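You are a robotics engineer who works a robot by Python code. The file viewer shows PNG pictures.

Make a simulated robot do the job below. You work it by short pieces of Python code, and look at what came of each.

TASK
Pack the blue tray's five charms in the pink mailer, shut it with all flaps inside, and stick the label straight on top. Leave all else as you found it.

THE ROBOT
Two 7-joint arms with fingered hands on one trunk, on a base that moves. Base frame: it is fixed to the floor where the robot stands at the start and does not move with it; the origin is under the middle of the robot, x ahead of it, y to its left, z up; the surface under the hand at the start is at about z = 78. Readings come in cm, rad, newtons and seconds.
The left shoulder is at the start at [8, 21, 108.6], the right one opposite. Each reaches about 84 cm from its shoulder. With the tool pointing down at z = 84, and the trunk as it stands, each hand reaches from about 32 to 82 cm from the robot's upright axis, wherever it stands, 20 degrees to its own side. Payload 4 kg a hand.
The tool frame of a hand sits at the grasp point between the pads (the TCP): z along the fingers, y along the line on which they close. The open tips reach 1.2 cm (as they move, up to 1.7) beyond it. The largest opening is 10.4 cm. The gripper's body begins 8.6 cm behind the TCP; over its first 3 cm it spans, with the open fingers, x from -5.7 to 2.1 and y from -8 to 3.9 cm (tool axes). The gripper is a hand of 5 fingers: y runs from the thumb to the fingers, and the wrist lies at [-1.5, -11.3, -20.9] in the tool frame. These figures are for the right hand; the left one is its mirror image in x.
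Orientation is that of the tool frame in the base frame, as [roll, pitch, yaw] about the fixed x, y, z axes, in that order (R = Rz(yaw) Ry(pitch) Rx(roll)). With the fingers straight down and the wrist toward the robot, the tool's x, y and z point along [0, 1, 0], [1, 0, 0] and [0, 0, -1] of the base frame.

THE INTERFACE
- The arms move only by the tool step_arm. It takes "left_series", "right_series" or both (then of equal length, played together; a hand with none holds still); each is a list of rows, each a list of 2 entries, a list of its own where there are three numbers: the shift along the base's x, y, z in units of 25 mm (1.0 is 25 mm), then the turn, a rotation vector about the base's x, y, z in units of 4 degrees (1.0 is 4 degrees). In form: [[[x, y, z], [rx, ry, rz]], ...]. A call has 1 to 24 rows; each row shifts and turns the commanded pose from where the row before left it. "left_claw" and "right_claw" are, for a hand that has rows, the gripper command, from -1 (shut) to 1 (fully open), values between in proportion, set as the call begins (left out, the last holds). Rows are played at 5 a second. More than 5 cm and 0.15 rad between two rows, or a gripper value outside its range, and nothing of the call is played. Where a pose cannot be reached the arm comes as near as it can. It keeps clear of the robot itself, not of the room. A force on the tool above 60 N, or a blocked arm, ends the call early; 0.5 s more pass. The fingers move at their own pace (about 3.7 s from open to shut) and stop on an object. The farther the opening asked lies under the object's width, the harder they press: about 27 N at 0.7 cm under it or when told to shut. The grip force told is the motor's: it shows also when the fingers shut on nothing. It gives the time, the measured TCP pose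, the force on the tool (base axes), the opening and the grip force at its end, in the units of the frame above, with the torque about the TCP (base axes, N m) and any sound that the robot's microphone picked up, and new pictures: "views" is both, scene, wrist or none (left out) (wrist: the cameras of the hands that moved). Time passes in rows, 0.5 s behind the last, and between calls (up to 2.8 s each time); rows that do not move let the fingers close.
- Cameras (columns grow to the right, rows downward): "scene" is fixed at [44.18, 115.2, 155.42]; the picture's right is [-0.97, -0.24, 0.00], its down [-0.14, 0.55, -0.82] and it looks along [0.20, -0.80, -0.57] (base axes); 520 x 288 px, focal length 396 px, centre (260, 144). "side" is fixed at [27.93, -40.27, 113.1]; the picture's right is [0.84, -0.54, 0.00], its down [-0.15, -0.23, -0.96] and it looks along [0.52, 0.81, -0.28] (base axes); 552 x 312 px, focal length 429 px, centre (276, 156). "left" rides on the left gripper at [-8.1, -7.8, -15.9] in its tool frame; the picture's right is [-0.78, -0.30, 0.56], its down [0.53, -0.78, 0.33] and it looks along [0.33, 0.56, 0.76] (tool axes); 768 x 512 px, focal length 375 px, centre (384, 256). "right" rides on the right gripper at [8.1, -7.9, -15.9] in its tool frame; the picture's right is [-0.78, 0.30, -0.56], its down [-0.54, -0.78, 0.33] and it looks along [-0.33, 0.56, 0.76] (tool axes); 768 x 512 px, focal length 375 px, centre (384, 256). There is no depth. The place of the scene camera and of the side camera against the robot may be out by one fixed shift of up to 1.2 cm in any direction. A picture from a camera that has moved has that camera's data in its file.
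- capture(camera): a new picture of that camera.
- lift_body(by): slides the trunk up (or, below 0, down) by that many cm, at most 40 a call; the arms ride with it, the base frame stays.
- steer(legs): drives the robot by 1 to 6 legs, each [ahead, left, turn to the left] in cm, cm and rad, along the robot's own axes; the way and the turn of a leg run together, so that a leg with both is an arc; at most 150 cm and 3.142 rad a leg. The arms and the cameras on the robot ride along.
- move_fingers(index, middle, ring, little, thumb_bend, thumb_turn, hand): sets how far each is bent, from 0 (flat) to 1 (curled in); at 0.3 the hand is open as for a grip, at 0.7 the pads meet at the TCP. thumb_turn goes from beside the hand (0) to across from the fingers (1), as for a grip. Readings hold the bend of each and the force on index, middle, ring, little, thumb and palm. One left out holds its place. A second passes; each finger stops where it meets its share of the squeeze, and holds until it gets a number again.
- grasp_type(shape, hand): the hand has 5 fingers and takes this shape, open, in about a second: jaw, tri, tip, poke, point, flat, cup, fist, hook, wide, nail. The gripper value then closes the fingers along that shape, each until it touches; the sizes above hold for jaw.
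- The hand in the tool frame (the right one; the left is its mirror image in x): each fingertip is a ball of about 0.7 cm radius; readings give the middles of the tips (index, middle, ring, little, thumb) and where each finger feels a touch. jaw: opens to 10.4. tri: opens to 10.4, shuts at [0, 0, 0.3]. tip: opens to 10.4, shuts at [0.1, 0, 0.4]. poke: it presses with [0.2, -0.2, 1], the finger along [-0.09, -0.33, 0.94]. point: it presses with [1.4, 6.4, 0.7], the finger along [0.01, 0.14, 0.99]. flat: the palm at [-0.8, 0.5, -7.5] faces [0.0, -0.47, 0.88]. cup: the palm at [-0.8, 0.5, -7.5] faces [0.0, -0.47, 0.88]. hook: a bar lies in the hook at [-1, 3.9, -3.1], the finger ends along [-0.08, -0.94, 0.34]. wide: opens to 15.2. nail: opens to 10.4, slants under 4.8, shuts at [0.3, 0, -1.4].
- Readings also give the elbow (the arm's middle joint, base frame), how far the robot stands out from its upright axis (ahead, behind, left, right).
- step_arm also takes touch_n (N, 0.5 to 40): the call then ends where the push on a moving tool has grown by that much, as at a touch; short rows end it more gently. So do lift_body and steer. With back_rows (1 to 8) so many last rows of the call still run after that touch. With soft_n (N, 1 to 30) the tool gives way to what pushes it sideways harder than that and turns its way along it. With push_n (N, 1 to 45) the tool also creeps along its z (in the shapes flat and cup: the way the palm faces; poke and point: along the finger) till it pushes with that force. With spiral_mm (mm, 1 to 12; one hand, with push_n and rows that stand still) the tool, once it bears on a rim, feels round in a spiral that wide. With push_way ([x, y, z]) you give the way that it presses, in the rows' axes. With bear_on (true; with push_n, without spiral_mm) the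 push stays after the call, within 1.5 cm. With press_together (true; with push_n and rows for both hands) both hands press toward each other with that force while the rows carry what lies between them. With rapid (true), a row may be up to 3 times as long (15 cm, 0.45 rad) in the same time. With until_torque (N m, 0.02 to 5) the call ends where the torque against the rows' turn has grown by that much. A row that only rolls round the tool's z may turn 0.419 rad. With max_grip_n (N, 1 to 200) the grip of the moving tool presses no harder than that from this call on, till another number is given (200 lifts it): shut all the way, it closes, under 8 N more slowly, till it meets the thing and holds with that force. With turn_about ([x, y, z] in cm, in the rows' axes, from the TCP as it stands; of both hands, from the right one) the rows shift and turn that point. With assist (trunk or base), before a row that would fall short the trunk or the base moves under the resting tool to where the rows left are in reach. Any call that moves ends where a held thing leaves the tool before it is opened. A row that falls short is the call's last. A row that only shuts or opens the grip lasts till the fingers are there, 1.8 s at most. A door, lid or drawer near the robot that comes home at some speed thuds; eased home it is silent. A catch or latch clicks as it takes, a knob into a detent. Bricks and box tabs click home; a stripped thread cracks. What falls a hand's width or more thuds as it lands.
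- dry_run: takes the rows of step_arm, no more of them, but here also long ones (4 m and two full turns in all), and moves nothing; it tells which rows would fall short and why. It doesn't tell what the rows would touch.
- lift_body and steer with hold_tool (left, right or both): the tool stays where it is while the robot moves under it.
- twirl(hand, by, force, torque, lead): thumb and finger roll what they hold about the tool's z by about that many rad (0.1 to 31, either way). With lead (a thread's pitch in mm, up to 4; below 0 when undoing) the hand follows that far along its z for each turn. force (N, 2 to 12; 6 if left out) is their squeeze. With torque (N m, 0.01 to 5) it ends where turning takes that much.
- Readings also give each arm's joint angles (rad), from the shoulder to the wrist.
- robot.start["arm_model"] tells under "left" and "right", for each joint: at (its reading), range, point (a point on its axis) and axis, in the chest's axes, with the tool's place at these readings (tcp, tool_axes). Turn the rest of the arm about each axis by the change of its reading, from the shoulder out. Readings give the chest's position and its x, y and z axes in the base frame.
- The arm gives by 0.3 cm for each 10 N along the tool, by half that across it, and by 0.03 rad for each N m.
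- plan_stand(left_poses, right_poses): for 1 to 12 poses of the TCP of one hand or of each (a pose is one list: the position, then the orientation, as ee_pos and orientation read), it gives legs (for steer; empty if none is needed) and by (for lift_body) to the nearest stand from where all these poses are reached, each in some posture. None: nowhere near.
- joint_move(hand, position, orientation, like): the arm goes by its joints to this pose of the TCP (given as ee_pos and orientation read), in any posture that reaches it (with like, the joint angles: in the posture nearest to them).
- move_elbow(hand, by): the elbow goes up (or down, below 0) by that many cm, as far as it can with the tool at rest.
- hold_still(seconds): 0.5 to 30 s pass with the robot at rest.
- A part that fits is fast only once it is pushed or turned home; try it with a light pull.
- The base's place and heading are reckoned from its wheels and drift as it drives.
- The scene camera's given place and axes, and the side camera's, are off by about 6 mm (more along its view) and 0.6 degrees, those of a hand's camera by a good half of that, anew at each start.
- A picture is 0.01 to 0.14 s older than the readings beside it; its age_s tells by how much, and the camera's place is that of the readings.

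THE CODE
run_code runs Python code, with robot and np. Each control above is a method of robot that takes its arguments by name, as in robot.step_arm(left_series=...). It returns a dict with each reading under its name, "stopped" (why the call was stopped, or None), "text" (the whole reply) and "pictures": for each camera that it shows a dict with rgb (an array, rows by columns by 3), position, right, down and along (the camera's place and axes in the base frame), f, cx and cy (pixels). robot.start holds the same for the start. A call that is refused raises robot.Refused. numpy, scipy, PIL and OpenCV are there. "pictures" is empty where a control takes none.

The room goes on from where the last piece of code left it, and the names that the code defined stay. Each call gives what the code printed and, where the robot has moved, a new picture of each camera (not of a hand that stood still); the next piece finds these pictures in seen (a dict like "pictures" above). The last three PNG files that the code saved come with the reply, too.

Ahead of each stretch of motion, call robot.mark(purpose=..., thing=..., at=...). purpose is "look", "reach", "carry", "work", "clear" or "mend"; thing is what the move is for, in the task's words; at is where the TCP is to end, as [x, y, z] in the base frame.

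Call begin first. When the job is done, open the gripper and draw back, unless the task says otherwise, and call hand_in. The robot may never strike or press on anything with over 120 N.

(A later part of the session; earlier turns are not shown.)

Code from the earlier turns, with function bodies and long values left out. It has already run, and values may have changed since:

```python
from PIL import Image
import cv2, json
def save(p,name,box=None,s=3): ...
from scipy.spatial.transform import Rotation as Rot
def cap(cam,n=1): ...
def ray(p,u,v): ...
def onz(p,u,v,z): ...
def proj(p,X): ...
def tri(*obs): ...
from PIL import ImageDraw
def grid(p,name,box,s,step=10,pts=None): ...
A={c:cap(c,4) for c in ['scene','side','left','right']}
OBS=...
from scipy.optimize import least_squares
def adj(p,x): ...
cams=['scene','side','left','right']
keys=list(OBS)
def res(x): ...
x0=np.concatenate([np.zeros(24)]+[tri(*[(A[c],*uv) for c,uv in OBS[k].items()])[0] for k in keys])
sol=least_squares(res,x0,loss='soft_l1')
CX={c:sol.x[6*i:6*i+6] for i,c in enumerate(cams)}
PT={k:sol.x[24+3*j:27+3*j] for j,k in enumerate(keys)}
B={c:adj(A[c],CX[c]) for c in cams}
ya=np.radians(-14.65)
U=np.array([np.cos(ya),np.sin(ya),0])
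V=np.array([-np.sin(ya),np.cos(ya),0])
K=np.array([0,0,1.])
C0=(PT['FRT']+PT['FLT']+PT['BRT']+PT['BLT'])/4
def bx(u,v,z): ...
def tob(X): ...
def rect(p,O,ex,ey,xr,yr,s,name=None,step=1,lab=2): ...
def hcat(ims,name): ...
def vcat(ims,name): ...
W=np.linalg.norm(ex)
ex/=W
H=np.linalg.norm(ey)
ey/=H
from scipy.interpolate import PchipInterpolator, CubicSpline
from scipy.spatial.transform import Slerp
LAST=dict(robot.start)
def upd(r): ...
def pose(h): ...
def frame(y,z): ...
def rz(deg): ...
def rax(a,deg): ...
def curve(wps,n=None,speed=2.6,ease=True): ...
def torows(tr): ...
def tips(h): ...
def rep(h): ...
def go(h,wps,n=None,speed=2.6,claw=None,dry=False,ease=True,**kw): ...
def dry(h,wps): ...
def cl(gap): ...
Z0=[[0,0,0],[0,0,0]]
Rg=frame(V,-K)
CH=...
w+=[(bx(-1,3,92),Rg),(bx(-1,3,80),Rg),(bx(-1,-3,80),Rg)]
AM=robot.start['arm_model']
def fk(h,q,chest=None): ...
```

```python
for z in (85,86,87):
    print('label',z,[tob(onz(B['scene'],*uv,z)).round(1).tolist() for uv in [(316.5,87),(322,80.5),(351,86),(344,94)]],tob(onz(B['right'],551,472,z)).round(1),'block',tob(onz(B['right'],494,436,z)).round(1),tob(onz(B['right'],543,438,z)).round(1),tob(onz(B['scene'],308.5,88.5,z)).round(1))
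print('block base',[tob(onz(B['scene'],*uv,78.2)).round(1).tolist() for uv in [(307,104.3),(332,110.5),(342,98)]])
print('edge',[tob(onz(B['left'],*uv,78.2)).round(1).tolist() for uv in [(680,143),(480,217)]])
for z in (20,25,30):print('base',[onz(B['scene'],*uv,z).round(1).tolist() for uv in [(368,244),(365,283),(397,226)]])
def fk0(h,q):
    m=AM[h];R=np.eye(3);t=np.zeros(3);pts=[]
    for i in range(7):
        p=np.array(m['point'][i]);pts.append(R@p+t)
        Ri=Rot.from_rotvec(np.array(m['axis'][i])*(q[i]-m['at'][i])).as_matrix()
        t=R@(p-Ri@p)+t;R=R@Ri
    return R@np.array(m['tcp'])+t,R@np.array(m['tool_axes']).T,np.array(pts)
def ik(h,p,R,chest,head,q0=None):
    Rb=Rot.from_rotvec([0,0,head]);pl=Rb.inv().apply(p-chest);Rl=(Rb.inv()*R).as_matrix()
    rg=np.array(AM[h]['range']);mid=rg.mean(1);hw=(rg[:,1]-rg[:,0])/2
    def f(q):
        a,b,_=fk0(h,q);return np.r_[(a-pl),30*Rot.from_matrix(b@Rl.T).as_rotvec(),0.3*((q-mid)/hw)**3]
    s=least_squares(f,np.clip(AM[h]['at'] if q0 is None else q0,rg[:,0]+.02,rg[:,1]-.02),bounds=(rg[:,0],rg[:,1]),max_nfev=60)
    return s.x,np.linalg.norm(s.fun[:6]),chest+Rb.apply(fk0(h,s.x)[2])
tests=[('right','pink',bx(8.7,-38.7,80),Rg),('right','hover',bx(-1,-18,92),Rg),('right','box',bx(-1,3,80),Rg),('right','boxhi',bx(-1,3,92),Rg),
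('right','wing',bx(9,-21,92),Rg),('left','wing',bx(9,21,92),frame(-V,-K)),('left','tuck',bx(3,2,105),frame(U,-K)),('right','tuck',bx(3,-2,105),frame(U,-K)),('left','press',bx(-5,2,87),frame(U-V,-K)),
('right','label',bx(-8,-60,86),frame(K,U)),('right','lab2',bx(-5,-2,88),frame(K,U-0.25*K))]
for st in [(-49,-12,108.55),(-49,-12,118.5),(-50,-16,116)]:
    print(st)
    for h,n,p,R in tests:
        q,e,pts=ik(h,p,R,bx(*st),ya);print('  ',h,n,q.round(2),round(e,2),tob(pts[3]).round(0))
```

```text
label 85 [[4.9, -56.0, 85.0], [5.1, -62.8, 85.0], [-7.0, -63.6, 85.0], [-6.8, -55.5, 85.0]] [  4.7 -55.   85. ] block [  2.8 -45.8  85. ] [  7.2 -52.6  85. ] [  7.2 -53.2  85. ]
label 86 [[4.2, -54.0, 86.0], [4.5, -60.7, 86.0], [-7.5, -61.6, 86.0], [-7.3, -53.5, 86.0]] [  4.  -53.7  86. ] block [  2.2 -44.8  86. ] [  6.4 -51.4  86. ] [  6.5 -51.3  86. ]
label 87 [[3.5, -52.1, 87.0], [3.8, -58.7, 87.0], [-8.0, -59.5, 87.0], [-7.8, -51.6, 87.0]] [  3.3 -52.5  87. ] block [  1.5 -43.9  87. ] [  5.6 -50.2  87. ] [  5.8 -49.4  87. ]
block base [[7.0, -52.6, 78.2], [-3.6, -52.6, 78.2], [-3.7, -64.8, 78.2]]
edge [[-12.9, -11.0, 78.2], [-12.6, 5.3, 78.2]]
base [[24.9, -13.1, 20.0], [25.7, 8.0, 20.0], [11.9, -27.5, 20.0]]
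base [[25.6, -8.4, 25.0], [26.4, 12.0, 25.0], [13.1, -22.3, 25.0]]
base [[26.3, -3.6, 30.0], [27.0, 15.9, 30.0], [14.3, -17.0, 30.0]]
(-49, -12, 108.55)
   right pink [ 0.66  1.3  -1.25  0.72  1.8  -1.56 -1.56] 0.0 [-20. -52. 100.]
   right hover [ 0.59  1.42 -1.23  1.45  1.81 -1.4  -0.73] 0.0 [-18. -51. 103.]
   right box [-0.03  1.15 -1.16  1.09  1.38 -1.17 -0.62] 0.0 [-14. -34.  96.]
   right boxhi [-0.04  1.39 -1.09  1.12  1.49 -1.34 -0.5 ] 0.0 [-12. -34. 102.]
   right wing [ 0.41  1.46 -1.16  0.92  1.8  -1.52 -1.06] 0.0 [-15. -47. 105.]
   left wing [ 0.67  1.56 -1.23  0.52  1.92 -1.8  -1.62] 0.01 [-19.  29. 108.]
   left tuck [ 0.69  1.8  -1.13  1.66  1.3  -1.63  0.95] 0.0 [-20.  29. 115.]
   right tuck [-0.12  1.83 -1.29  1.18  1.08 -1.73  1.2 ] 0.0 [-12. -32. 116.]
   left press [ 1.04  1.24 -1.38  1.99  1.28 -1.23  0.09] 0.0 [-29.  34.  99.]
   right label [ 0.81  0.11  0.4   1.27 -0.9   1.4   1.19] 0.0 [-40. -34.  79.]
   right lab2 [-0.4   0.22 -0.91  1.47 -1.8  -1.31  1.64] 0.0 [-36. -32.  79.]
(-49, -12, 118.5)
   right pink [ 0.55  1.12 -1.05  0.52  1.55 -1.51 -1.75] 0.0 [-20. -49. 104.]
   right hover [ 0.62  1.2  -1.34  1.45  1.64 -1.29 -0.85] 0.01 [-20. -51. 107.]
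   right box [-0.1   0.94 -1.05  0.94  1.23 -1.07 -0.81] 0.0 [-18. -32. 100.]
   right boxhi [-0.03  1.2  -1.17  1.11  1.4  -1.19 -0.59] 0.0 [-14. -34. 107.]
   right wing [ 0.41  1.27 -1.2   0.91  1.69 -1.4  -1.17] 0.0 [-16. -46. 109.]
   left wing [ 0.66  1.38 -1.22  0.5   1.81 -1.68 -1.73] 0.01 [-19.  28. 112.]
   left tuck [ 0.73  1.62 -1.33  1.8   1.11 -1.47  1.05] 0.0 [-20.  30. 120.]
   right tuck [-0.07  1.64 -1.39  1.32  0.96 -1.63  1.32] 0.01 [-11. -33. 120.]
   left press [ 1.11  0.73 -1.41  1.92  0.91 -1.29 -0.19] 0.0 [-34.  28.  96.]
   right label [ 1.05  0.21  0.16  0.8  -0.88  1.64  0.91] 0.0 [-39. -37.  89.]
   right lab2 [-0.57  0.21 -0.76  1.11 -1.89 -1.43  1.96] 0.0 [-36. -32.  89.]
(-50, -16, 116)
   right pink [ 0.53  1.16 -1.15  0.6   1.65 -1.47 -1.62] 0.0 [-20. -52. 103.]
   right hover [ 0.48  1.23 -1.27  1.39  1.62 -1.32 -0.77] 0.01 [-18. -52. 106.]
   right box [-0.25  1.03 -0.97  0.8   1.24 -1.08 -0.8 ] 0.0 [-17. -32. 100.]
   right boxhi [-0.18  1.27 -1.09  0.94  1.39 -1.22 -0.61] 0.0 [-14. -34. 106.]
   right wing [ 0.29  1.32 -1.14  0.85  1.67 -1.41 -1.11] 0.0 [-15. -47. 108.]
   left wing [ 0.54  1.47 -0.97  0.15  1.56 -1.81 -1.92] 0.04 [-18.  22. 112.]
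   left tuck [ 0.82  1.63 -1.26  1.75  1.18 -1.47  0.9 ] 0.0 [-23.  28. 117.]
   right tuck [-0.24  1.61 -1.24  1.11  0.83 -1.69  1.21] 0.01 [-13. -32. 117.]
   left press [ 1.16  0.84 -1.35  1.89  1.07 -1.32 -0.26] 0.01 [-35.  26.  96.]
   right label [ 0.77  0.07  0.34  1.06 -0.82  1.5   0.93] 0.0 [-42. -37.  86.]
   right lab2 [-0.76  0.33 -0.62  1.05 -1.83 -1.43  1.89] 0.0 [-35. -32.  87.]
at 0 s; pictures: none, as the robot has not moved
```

```python
u,v,a=CH['green'];tgt=bx(u-0.4,v,84)
robot.mark(purpose='reach',thing='green charm',at=bx(u-0.4,v,80).tolist())
upd(robot.grasp_type(shape='tri',hand='right'));print(LAST['right_fingertips'])
r=go('right',[(tgt,rz(a)*Rg)],n=16,claw=cl(6.7),max_grip_n=6)
print(r['text'])
```

```text
[[0.93, 5.74, 0.24], [-0.92, 5.81, 0.51], [-2.52, -0.79, -5.09], [-3.67, -0.9, -5.57], [-0.01, -6.01, 0.2]]
right t 5.2 stop None | uvz [ -0.36 -34.71  84.18] F(uvz) [0.4 0.2 0.2] gap 6.65 grip 0.1 ff [0.0, 0.0, 0.0, 0.0, 0.0, 0.0]
   tips [[-1.28, -30.7, 83.83], [0.55, -30.67, 83.79], [2.15, -35.36, 89.7], [3.33, -35.4, 90.37], [-0.29, -38.79, 83.92]] q [0.17, 0.9, -0.34, 1.24, 0.89, -1.74, -0.92] elbow [29.91, -25.52, 88.75]
    ["right joints allow a turn about the tool's z of: [3.491, -1.222]"]
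t: 5.2
left_ee_pos: [41.39, 38.39, 93.97]
left_orientation: [-3.14, 0.002, 1.571]
left_wrist_force: [0.2, 0.3, 0.5]
left_moment: [0.02, -0.01, 0.01]
left_finger_gap: 10.39
left_finger_force: 0.1
left_shape: jaw
left_bend: [0.3, 0.3, 0.3, 0.3, 0.3, 0.97]
left_finger forces: [0.1, 0.1, 0.0, 0.0, 0.1, 0.0]
left_fingertips: [[-0.62, 5.81, 0.28], [1.13, 5.83, 0.35], [2.87, 5.94, 0.01], [4.32, 5.63, -1.87], [-0.06, -5.98, 0.22]]
left_joint angles: [1.098, 0.867, -0.456, 1.983, 0.838, -2.014, -0.021]
left_elbow: [17.06, 40.86, 87.71]
right_ee_pos: [55.85, -8.43, 84.18]
right_orientation: [-3.141, -0.005, 2.896]
right_wrist_force: [0.4, 0.1, 0.2]
right_moment: [0.0, -0.02, 0.02]
right_finger_gap: 6.65
right_finger_force: 0.1
right_shape: tri
right_bend: [0.44, 0.44, 0.95, 0.96, 0.44, 0.99]
right_finger forces: [0.0, 0.0, 0.0, 0.0, 0.0, 0.0]
right_fingertips: [[0.88, 4.02, 0.35], [-0.95, 4.03, 0.38], [-2.48, -0.68, -5.53], [-3.65, -0.73, -6.21], [-0.03, -4.08, 0.26]]
right_joint angles: [0.173, 0.904, -0.344, 1.239, 0.894, -1.745, -0.915]
right_elbow: [29.91, -25.52, 88.75]
right joints allow a turn about the tool's z of: [3.491, -1.222]
trunk travel left (down, up): [-46.1, 37.9]
robot x, y, heading: [-0.02, 0.01, 0.001]
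stands out: [62.5, 27.0, 48.0, 31.3]
chest position: [0.29, 0.1, 108.61]
chest axes: [[1.0, 0.0, -0.0026], [0.0, 1.0, -0.0008], [0.0026, 0.0008, 1.0]]
at 5 s; pictures: scene, right, side
```

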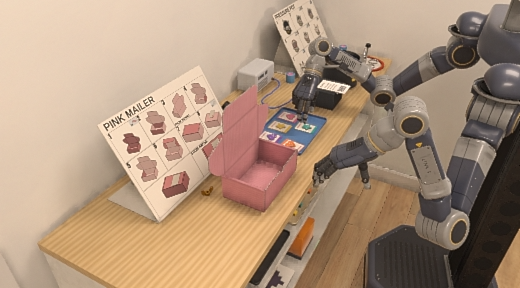

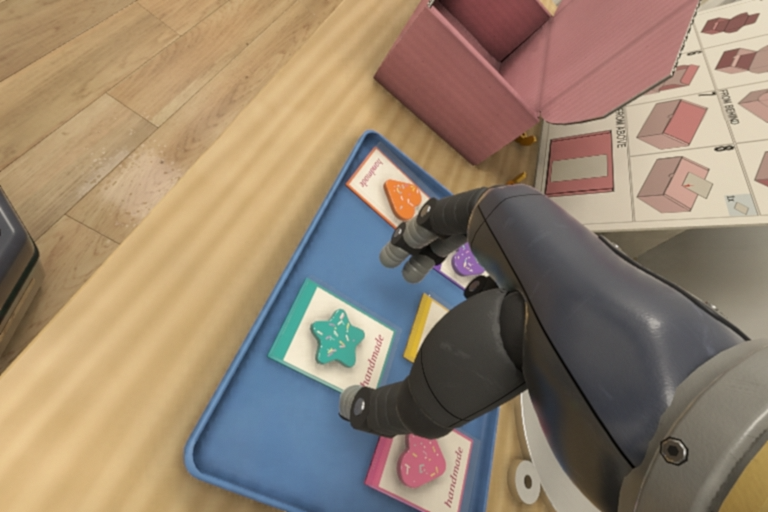

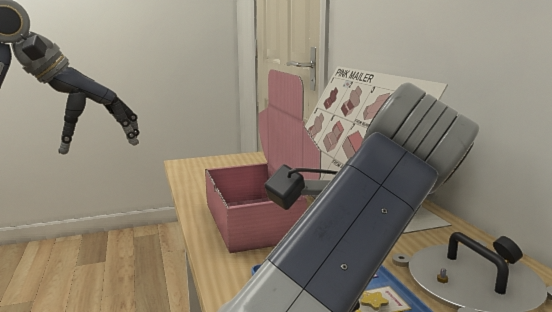

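```python
R1=cap('right',3);R1pose=pose('right')
A1={c:cap(c,3) for c in('scene','side')}
grid(R1,'a.png',(250,110,510,512),3.6,20,pts=[[t] for t in tips('right')]+[[PT[k]] for k in keys])
rect(R1,bx(0,0,78.8),V,U,(-8,-46),(16,-8),34,'b.png')
grid(R1,'c.png',(360,0,720,240),4,20,pts=[[PT[k]] for k in keys])
```

```text
at 5 s; pictures: a.png, b.png, c.png
```

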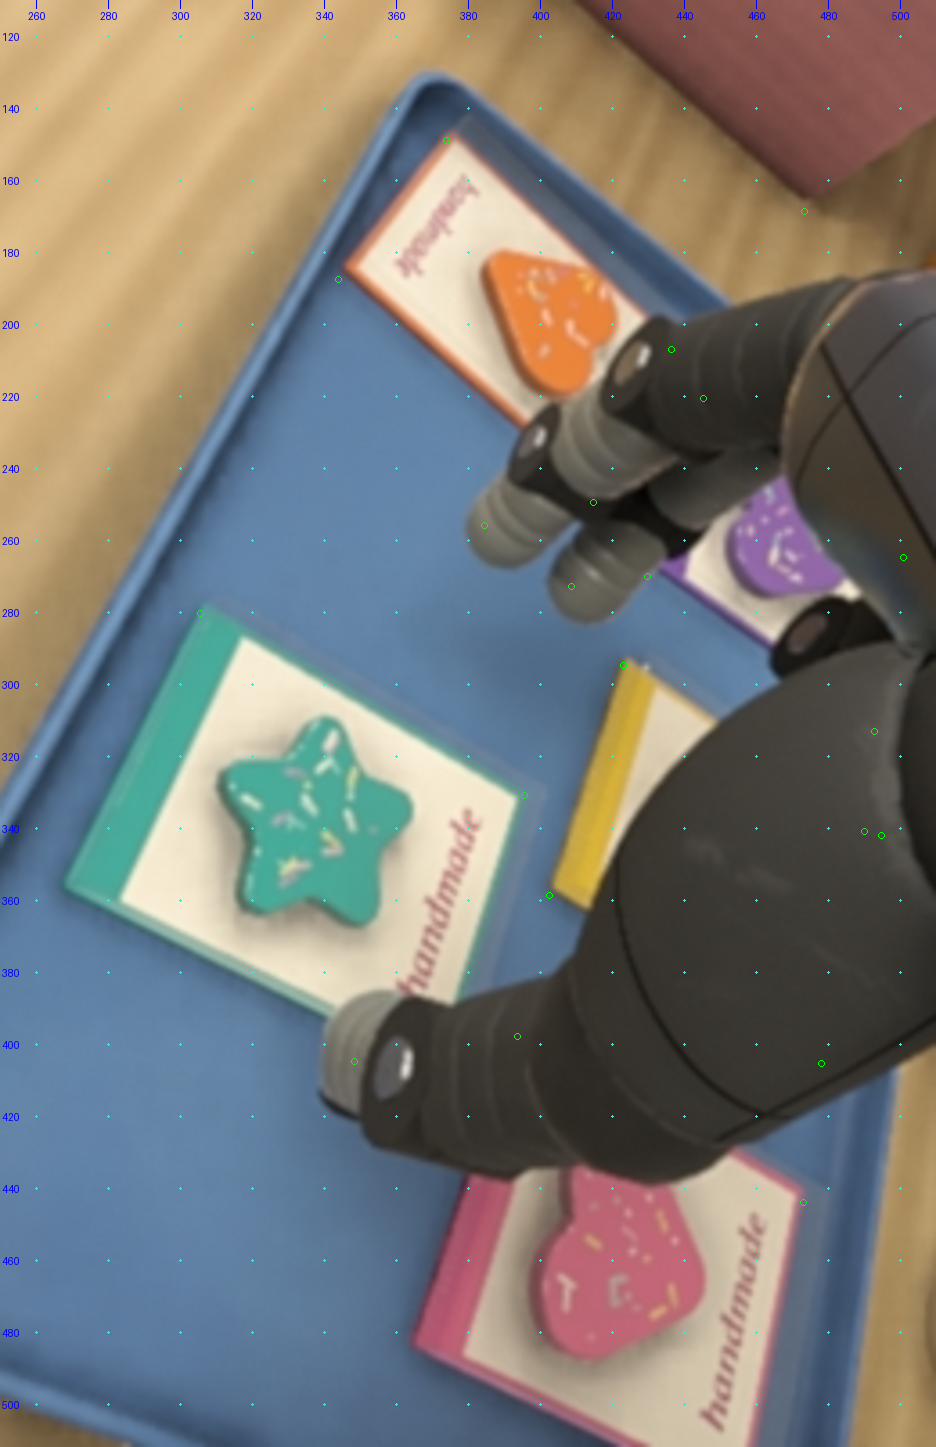

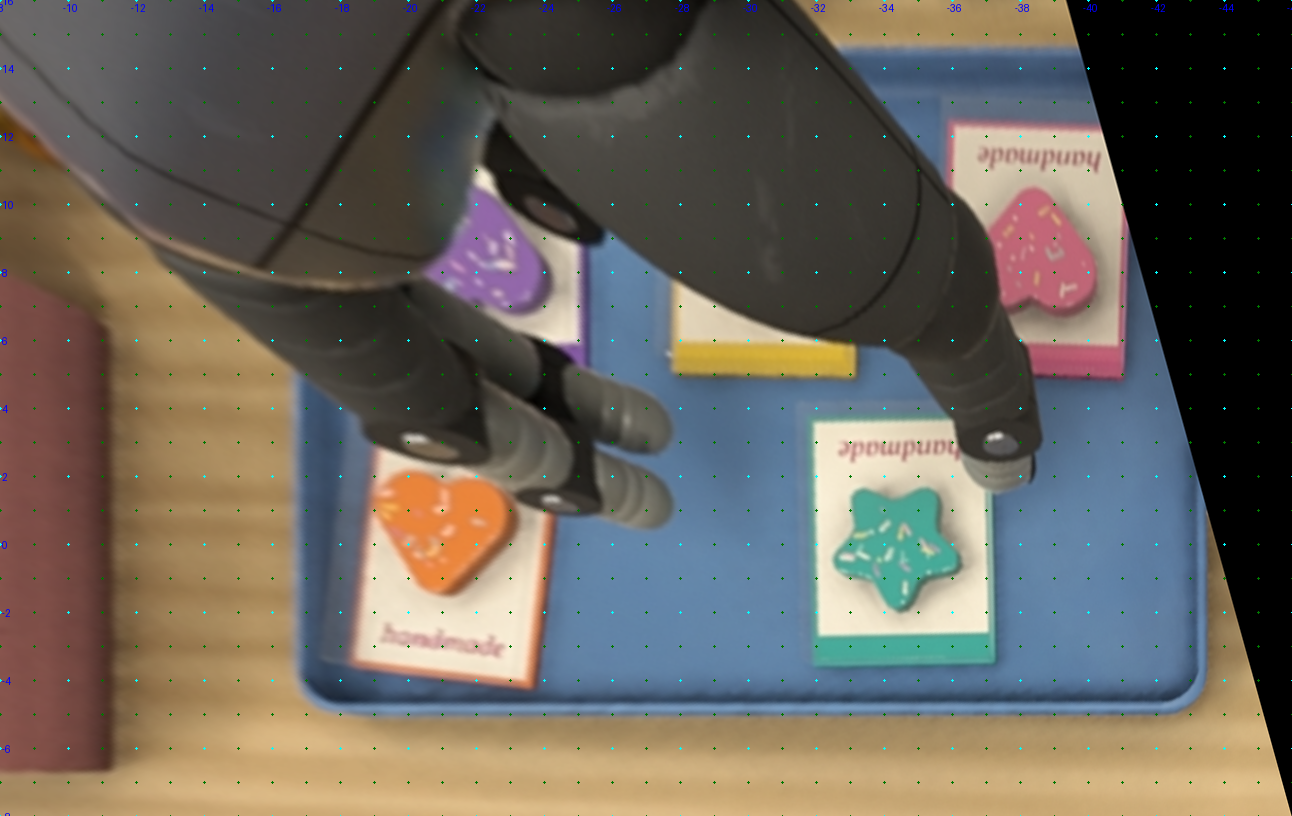

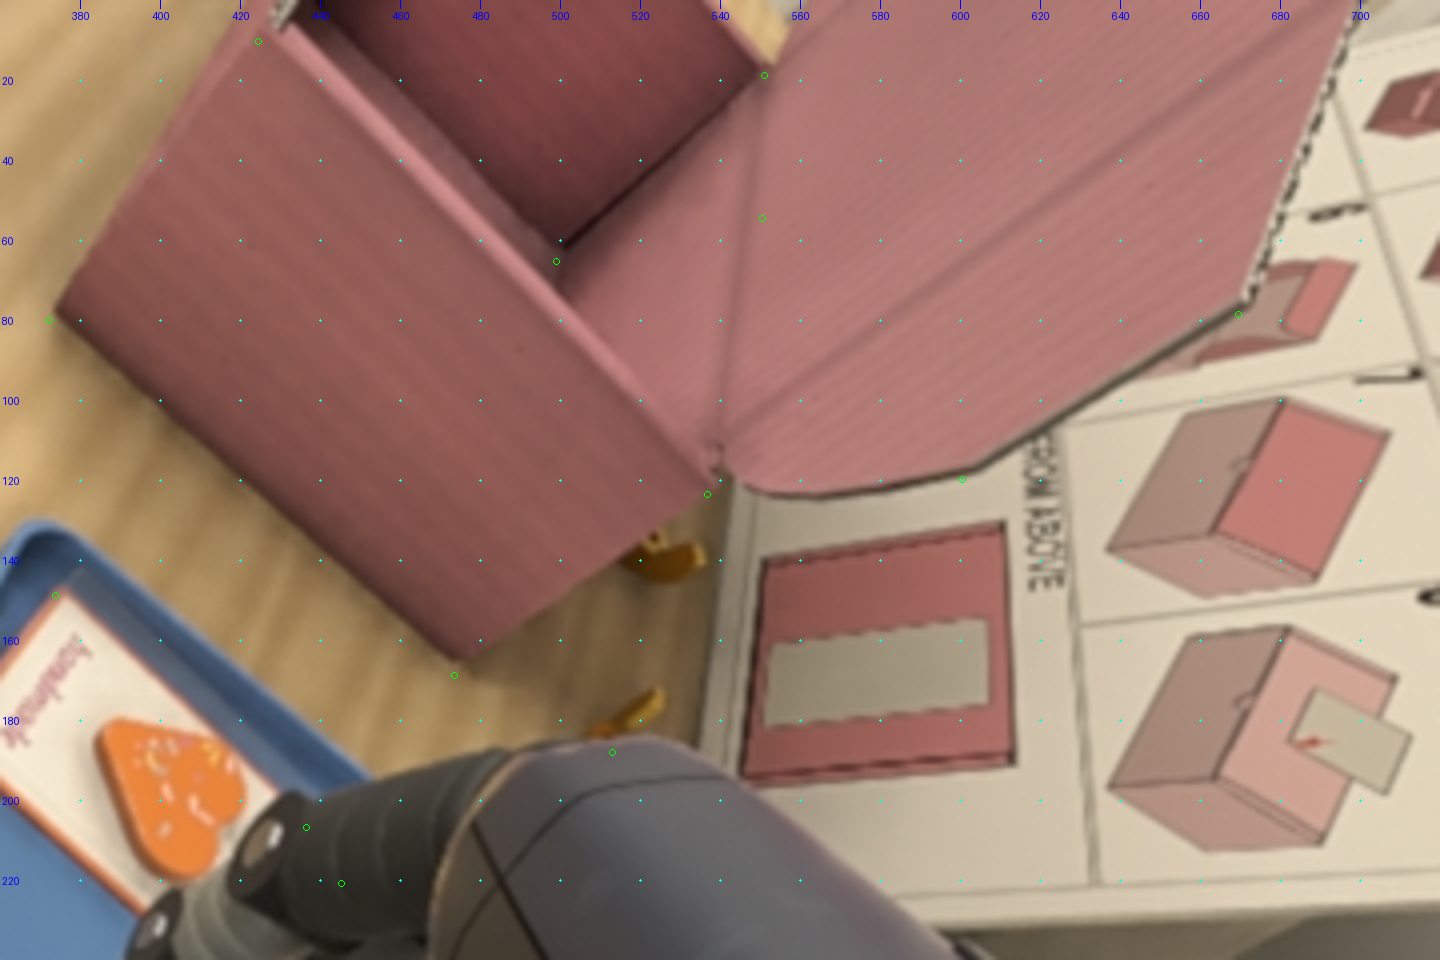

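```python
def adjc(p,x):
    M=np.stack([p['right'],p['down'],p['along']],1)
    return adj(p,np.r_[M@x[:3],M@x[3:]])
VIEWS={c:(c,A[c]) for c in cams};VIEWS['r1']=('right',R1)
new=dict(FRT=(427,6.5),FRB=(373.5,78),BRT=(539,121.3),BRB=(474.3,165.5),BLin=(501,62),wingR1=(672,76),wingR2=(604,117),BLT=(552.5,16),or1=(375.3,146),or2=(345.3,184),ye1=(424,292.5),ye2=(403,356.3),gr1=(307,277),gr4=(395.5,330),pk4=(473.3,440.5))
for k,uv in new.items():OBS[k]['r1']=uv
T1=tips('right')
FIX=[('r1',T1[0],(389.8,257.3)),('r1',T1[1],(412.3,273))]
def res(x):
    r=[]
    for i,c in enumerate(cams):
        xx=x[6*i:6*i+6];s=(0.8,0.01) if i<2 else (0.3,0.006)
        r+=list(xx[:3]/s[0])+list(xx[3:]/s[1])
    C={n:adjc(p,x[6*cams.index(c):6*cams.index(c)+6]) for n,(c,p) in VIEWS.items()}
    for j,k in enumerate(keys):
        X=x[24+3*j:27+3*j]
        for c,uv in OBS[k].items(): r+=list((proj(C[c],X)-uv)/0.7)
    for n,X,uv in FIX:r+=list((proj(C[n],X)-uv)/1.5)
    return np.array(r)
x0=np.concatenate([np.zeros(24)]+[PT[k] for k in keys])
sol=least_squares(res,x0,loss='soft_l1')
CX={c:sol.x[6*i:6*i+6] for i,c in enumerate(cams)}
print({c:v.round(3) for c,v in CX.items()},sol.cost,sol.fun[-4:])
PT={k:sol.x[24+3*j:27+3*j] for j,k in enumerate(keys)}
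B={n:adjc(p,CX[c]) for n,(c,p) in VIEWS.items()}
for k in keys: print(k,tob(PT[k]).round(2),end='; ')
zc=np.mean([PT[k][2] for k in('or1','or2','ye1','ye2','gr1','gr4','pk4')]);print('\ncard z',zc)
print([tob(onz(B['r1'],*uv,zc)).round(2) for uv in[(307,277),(395.5,330),(267.5,356),(364.5,483.5),(473.3,440.5)]])
print('rim FL',tob(tri((B['right'],226,315),(B['r1'],370,131.5))[0]),tob(tri((B['side'],253.5,266),(B['r1'],370,131.5),(B['right'],226,315))[0]))
for z in(79.3,79.5,79.7):print(z,'sleeve top',tob(onz(B['r1'],379.5,141,z)).round(2),tob(onz(B['r1'],401.5,328,z)).round(2),'left rim inner',tob(onz(B['r1'],420,171,z)).round(2),tob(onz(B['right'],270,272,z)).round(2))
```

```text
{'scene': array([ 0.119, -0.177, -0.323,  0.006,  0.011, -0.002]), 'side': array([ 0.126,  0.274, -0.138, -0.002,  0.002, -0.001]), 'left': array([-0.221,  0.006, -0.152, -0.003, -0.001, -0.   ]), 'right': array([-0.196, -0.123, -0.06 , -0.007, -0.002, -0.   ])} 21.87781589220652 [-0.71495521 -1.2529887   0.19937417 -0.60556164]
FRT [ -6.79 -10.74  85.99]; FRB [ -6.72 -10.75  78.16]; FLT [-6.83 11.04 85.9 ]; FLB [-6.72 11.07 78.03]; BRT [  6.61 -10.83  86.03]; BRB [  6.58 -10.9   78.36]; BLT [ 6.54 11.01 86.03]; BLin [ 6.17 10.2  78.55]; notchR [-6.67 -1.03 85.95]; lidR [ 6.22 -9.72 99.26]; wingR1 [  6.55 -16.43  95.83]; wingR2 [  6.48 -16.45  91.75]; wingL1 [ 6.37 16.92 95.63]; wingL2 [ 6.31 16.75 91.58]; or1 [ -3.74 -18.48  78.69]; or2 [ -4.41 -23.87  78.73]; or3 [  2.95 -24.72  78.7 ]; or4 [  3.59 -19.36  78.76]; pu1 [  4.88 -20.04  78.76]; pu2 [  4.89 -25.48  78.62]; pu3 [ 12.13 -25.41  78.77]; pu4 [ 12.08 -20.15  78.81]; ye1 [  4.87 -27.92  78.72]; ye2 [  4.69 -33.33  78.77]; ye3 [ 12.08 -33.47  78.9 ]; ye4 [ 12.22 -28.05  78.87]; gr1 [ -3.77 -32.06  78.8 ]; gr4 [  3.43 -31.99  78.89]; pk1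 [  5.01 -35.95  78.63]; pk4 [ 12.23 -36.13  78.84]; lug [ 18.03 -22.17  79.1 ]; nut [ 11.56 -10.15  79.25]; boardBL [15.83 28.13 78.31]; boardTL [ 30.68  28.24 104.54]; boardTR [ 30.19 -13.77 104.63]; 
card z 78.77653536875287
[array([ -3.77, -32.05,  78.78]), array([  3.48, -31.94,  78.78]), array([ -3.69, -37.41,  78.78]), array([  4.67, -41.2 ,  78.78]), array([ 12.28, -36.11,  78.78])]
rim FL [ -4.76679918 -18.1768709   79.27      ] [ -4.7617409  -18.19622067  79.44      ]
79.3 sleeve top [ -3.75 -18.39  79.3 ] [  3.58 -31.83  79.3 ] left rim inner [  0.61 -18.07  79.3 ] [  1.13 -18.13  79.3 ]
79.5 sleeve top [ -3.8  -18.62  79.5 ] [  3.47 -31.94  79.5 ] left rim inner [  0.52 -18.3   79.5 ] [  1.03 -18.12  79.5 ]
79.7 sleeve top [ -3.84 -18.85  79.7 ] [  3.35 -32.04  79.7 ] left rim inner [  0.43 -18.54  79.7 ] [  0.94 -18.12  79.7 ]
at 5 s; pictures: none, as the robot has not moved
```

```python
r=go('right',[(bx(-0.45,-34.68,80.3),rz(0.7)*Rg),(bx(-0.45,-34.68,79.3),rz(0.7)*Rg)],n=9,touch_n=2)
```

```text
right t 8.0 stop stopped in row 9 (right hand): the force on the tool changed by as much as was asked; the commanded pose now lies on the row's line, as far along as the tool got | uvz [ -0.3  -34.79  79.77] F(uvz) [-0.6 -0.6  0.2] gap 6.66 grip 0.0 ff [0.0, 0.1, 0.0, 0.1, 0.0, 0.0]
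   tips [[-1.22, -30.78, 79.42], [0.57, -30.66, 79.42], [2.18, -35.44, 85.3], [3.35, -35.48, 85.98], [-0.23, -38.87, 79.51]] q [0.18, 0.82, -0.36, 1.22, 0.86, -1.66, -0.99] elbow [28.12, -25.74, 86.74]
    ["right joints allow a turn about the tool's z of: [3.665, -1.396]"]
at 8 s; pictures: scene, right, side
```

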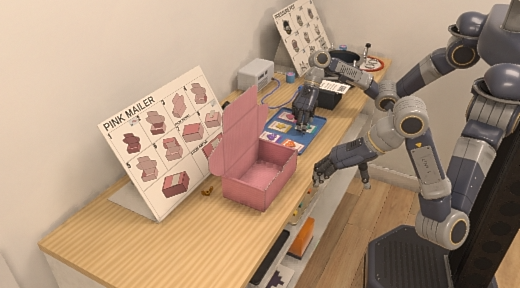

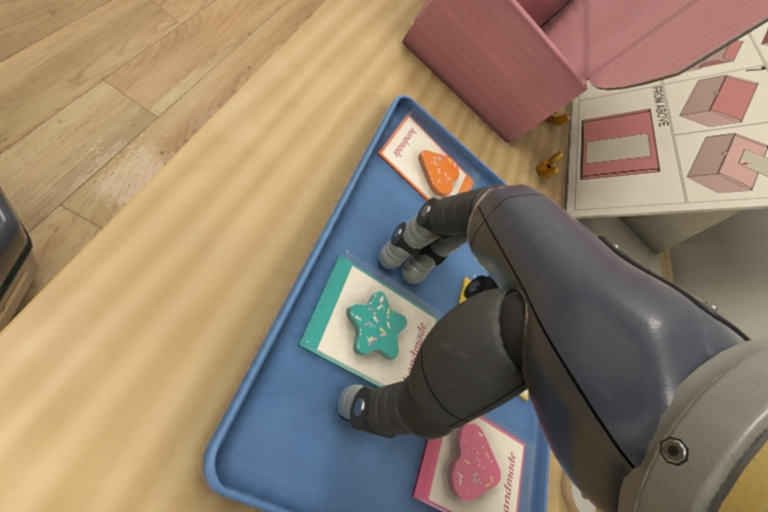

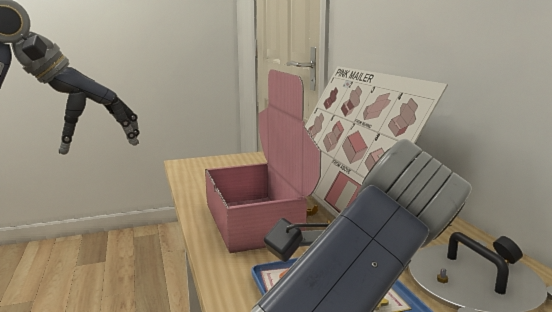

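```python
r=upd(robot.step_arm(right_series=[[[0,0,-0.05],[0,0,0]]]+[Z0]*4,right_claw=cl(4.2),max_grip_n=6));rep('right')
print(LAST['right_fingertips'])
```

```text
right t 9.4 stop None | uvz [ -0.61 -34.7   79.62] F(uvz) [-0.6  1.   2.7] gap 5.03 grip 6.0 ff [3.8, 3.5, 0.0, 0.0, 6.0, 0.0]
   tips [[-1.45, -31.59, 79.24], [0.22, -31.5, 79.22], [1.88, -35.39, 85.86], [3.03, -35.34, 86.45], [-0.52, -38.06, 79.34]] q [0.18, 0.81, -0.36, 1.22, 0.86, -1.66, -0.99] elbow [27.92, -25.37, 86.86]
    ['left_mean force: [0.05, 0.07, -0.14]', 'right_mean force: [-0.18, -0.3, 2.78]', 'right_touch: [[0.93, 2.86, 0.51], [-0.93, 2.82, 0.47], -, -, [0.09, -2.91, 0.36]]', "right joints allow a turn about the tool's z of: [3.665, -1.396]"]
[[0.8, 3.12, 0.38], [-0.87, 3.19, 0.41], [-2.49, -0.71, -6.24], [-3.64, -0.67, -6.83], [-0.05, -3.36, 0.27]]
at 9 s; pictures: scene, right, side
```

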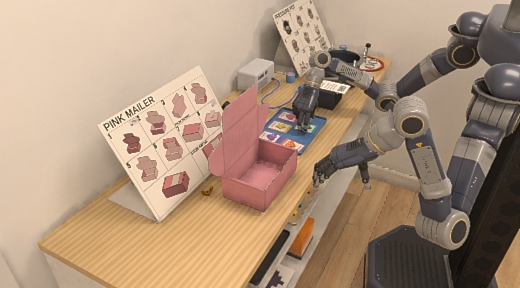

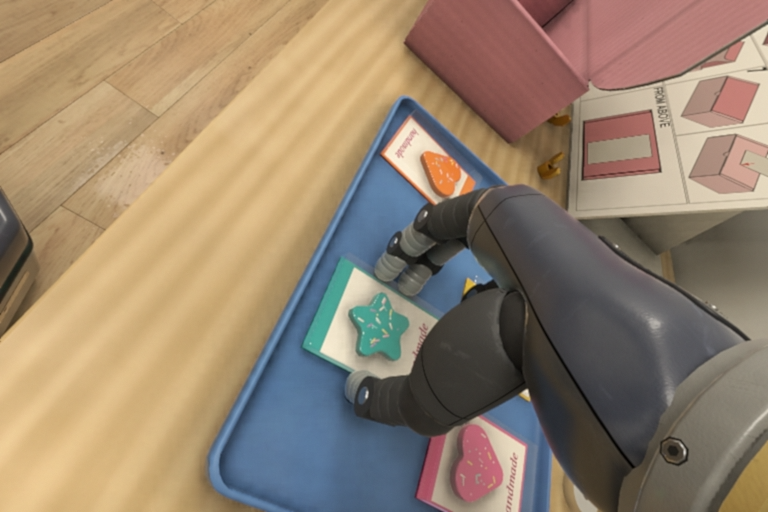

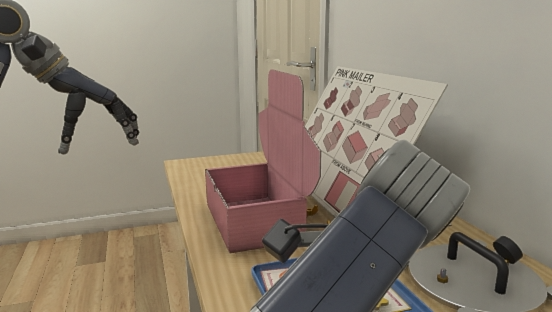

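```python
robot.mark(purpose='carry',thing='green charm',at=bx(-1,2.8,79.8).tolist())
p,R=pose('right')
r=go('right',[(p+[0,0,2.5],R),(np.array([45,8,90.5]),frame([0,1,0],-K))],n=13)
```

```text
right t 12.6 stop None | uvz [-14.94 -21.48  90.31] F(uvz) [1.1 0.3 0.4] gap 4.95 grip 6.3 ff [2.6, 2.5, 0.1, 0.0, 5.0, 0.0]
   tips [[-16.69, -18.6, 89.93], [-14.9, -18.17, 89.9], [-12.41, -21.33, 96.75], [-11.22, -21.1, 97.27], [-14.09, -24.71, 89.95]] q [-0.16, 0.95, -0.4, 1.45, 0.94, -1.82, -0.61] elbow [31.29, -17.86, 89.59]
    ['right_touch: [[0.91, 2.7, 0.33], [-0.85, 2.67, 0.3], -, -, [0.06, -2.72, 0.27]]', "right joints allow a turn about the tool's z of: [1.396, -1.571]"]
at 13 s; pictures: scene, right, side
```

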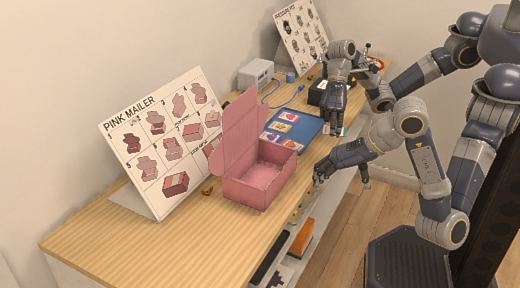

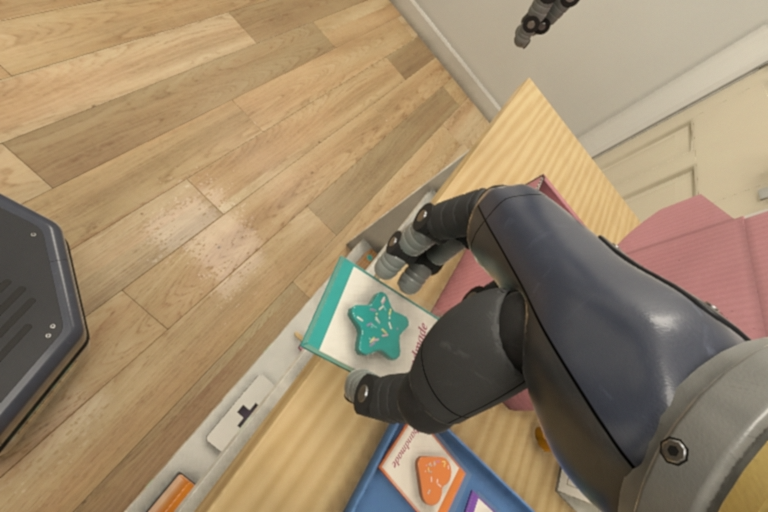

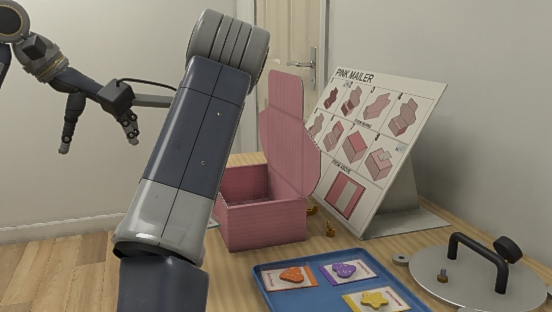

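```python
r=upd(robot.steer(legs=[[12.4,29.3,float(ya)]]));rep('right');rep('left');print(LAST['robot x, y, heading'])
def cc(cam,n=2): return adjc(cap(cam,n),CX[cam])
def boxlines():
    return [[bx(-6.75,-10.8,z),bx(6.55,-10.8,z),bx(6.55,11.03,z),bx(-6.75,11.03,z),bx(-6.75,-10.8,z)] for z in(78.15,86)]
R2=cc('right');L2=cc('left');S2=cc('side');N2=cc('scene')
grid(R2,'a.png',(0,0,768,512),2,40,pts=boxlines()+[[PT[k]] for k in keys])
grid(L2,'b.png',(0,0,768,512),2,40,pts=boxlines()+[[PT[k]] for k in keys])
grid(S2,'c.png',(120,40,360,280),5,20,pts=boxlines()+[[t] for t in tips('right')]+[[t] for t in tips('left')])
```

```text
right t 15.1 stop None | uvz [-2.64 -2.5  90.31] F(uvz) [0.8 0.3 0.5] gap 4.93 grip 6.4 ff [2.5, 2.5, 0.0, 0.0, 5.1, 0.0]
   tips [[-3.59, 0.73, 89.92], [-1.75, 0.68, 89.89], [-0.1, -2.95, 96.92], [1.04, -3.06, 97.28], [-2.58, -5.87, 89.99]] q [-0.16, 0.95, -0.41, 1.45, 0.94, -1.82, -0.61] elbow [41.81, 2.01, 89.69]
    ['right_touch: [[0.93, 2.56, 0.44], [-0.9, 2.63, 0.45], -, -, [-0.08, -2.76, 0.25]]']
left t 15.1 stop None | uvz [-6.13 27.97 94.01] F(uvz) [-0.1  0.3  0.6] gap 10.39 grip 0.1 ff [0.0, 0.1, 0.0, 0.0, 0.1, 0.1]
   tips [[-0.33, 27.32, 93.71], [-0.3, 29.07, 93.63], [-0.18, 30.81, 93.97], [-0.47, 32.27, 95.84], [-12.11, 27.94, 93.81]] q [1.1, 0.87, -0.46, 1.98, 0.84, -2.01, -0.02] elbow [43.0, 62.32, 87.68]
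    ['right_touch: [[0.93, 2.56, 0.44], [-0.9, 2.63, 0.45], -, -, [-0.08, -2.76, 0.25]]']
[16.31, 27.16, -0.265]
at 15 s; pictures: scene, right, left, side, a.png, b.png, c.png
```

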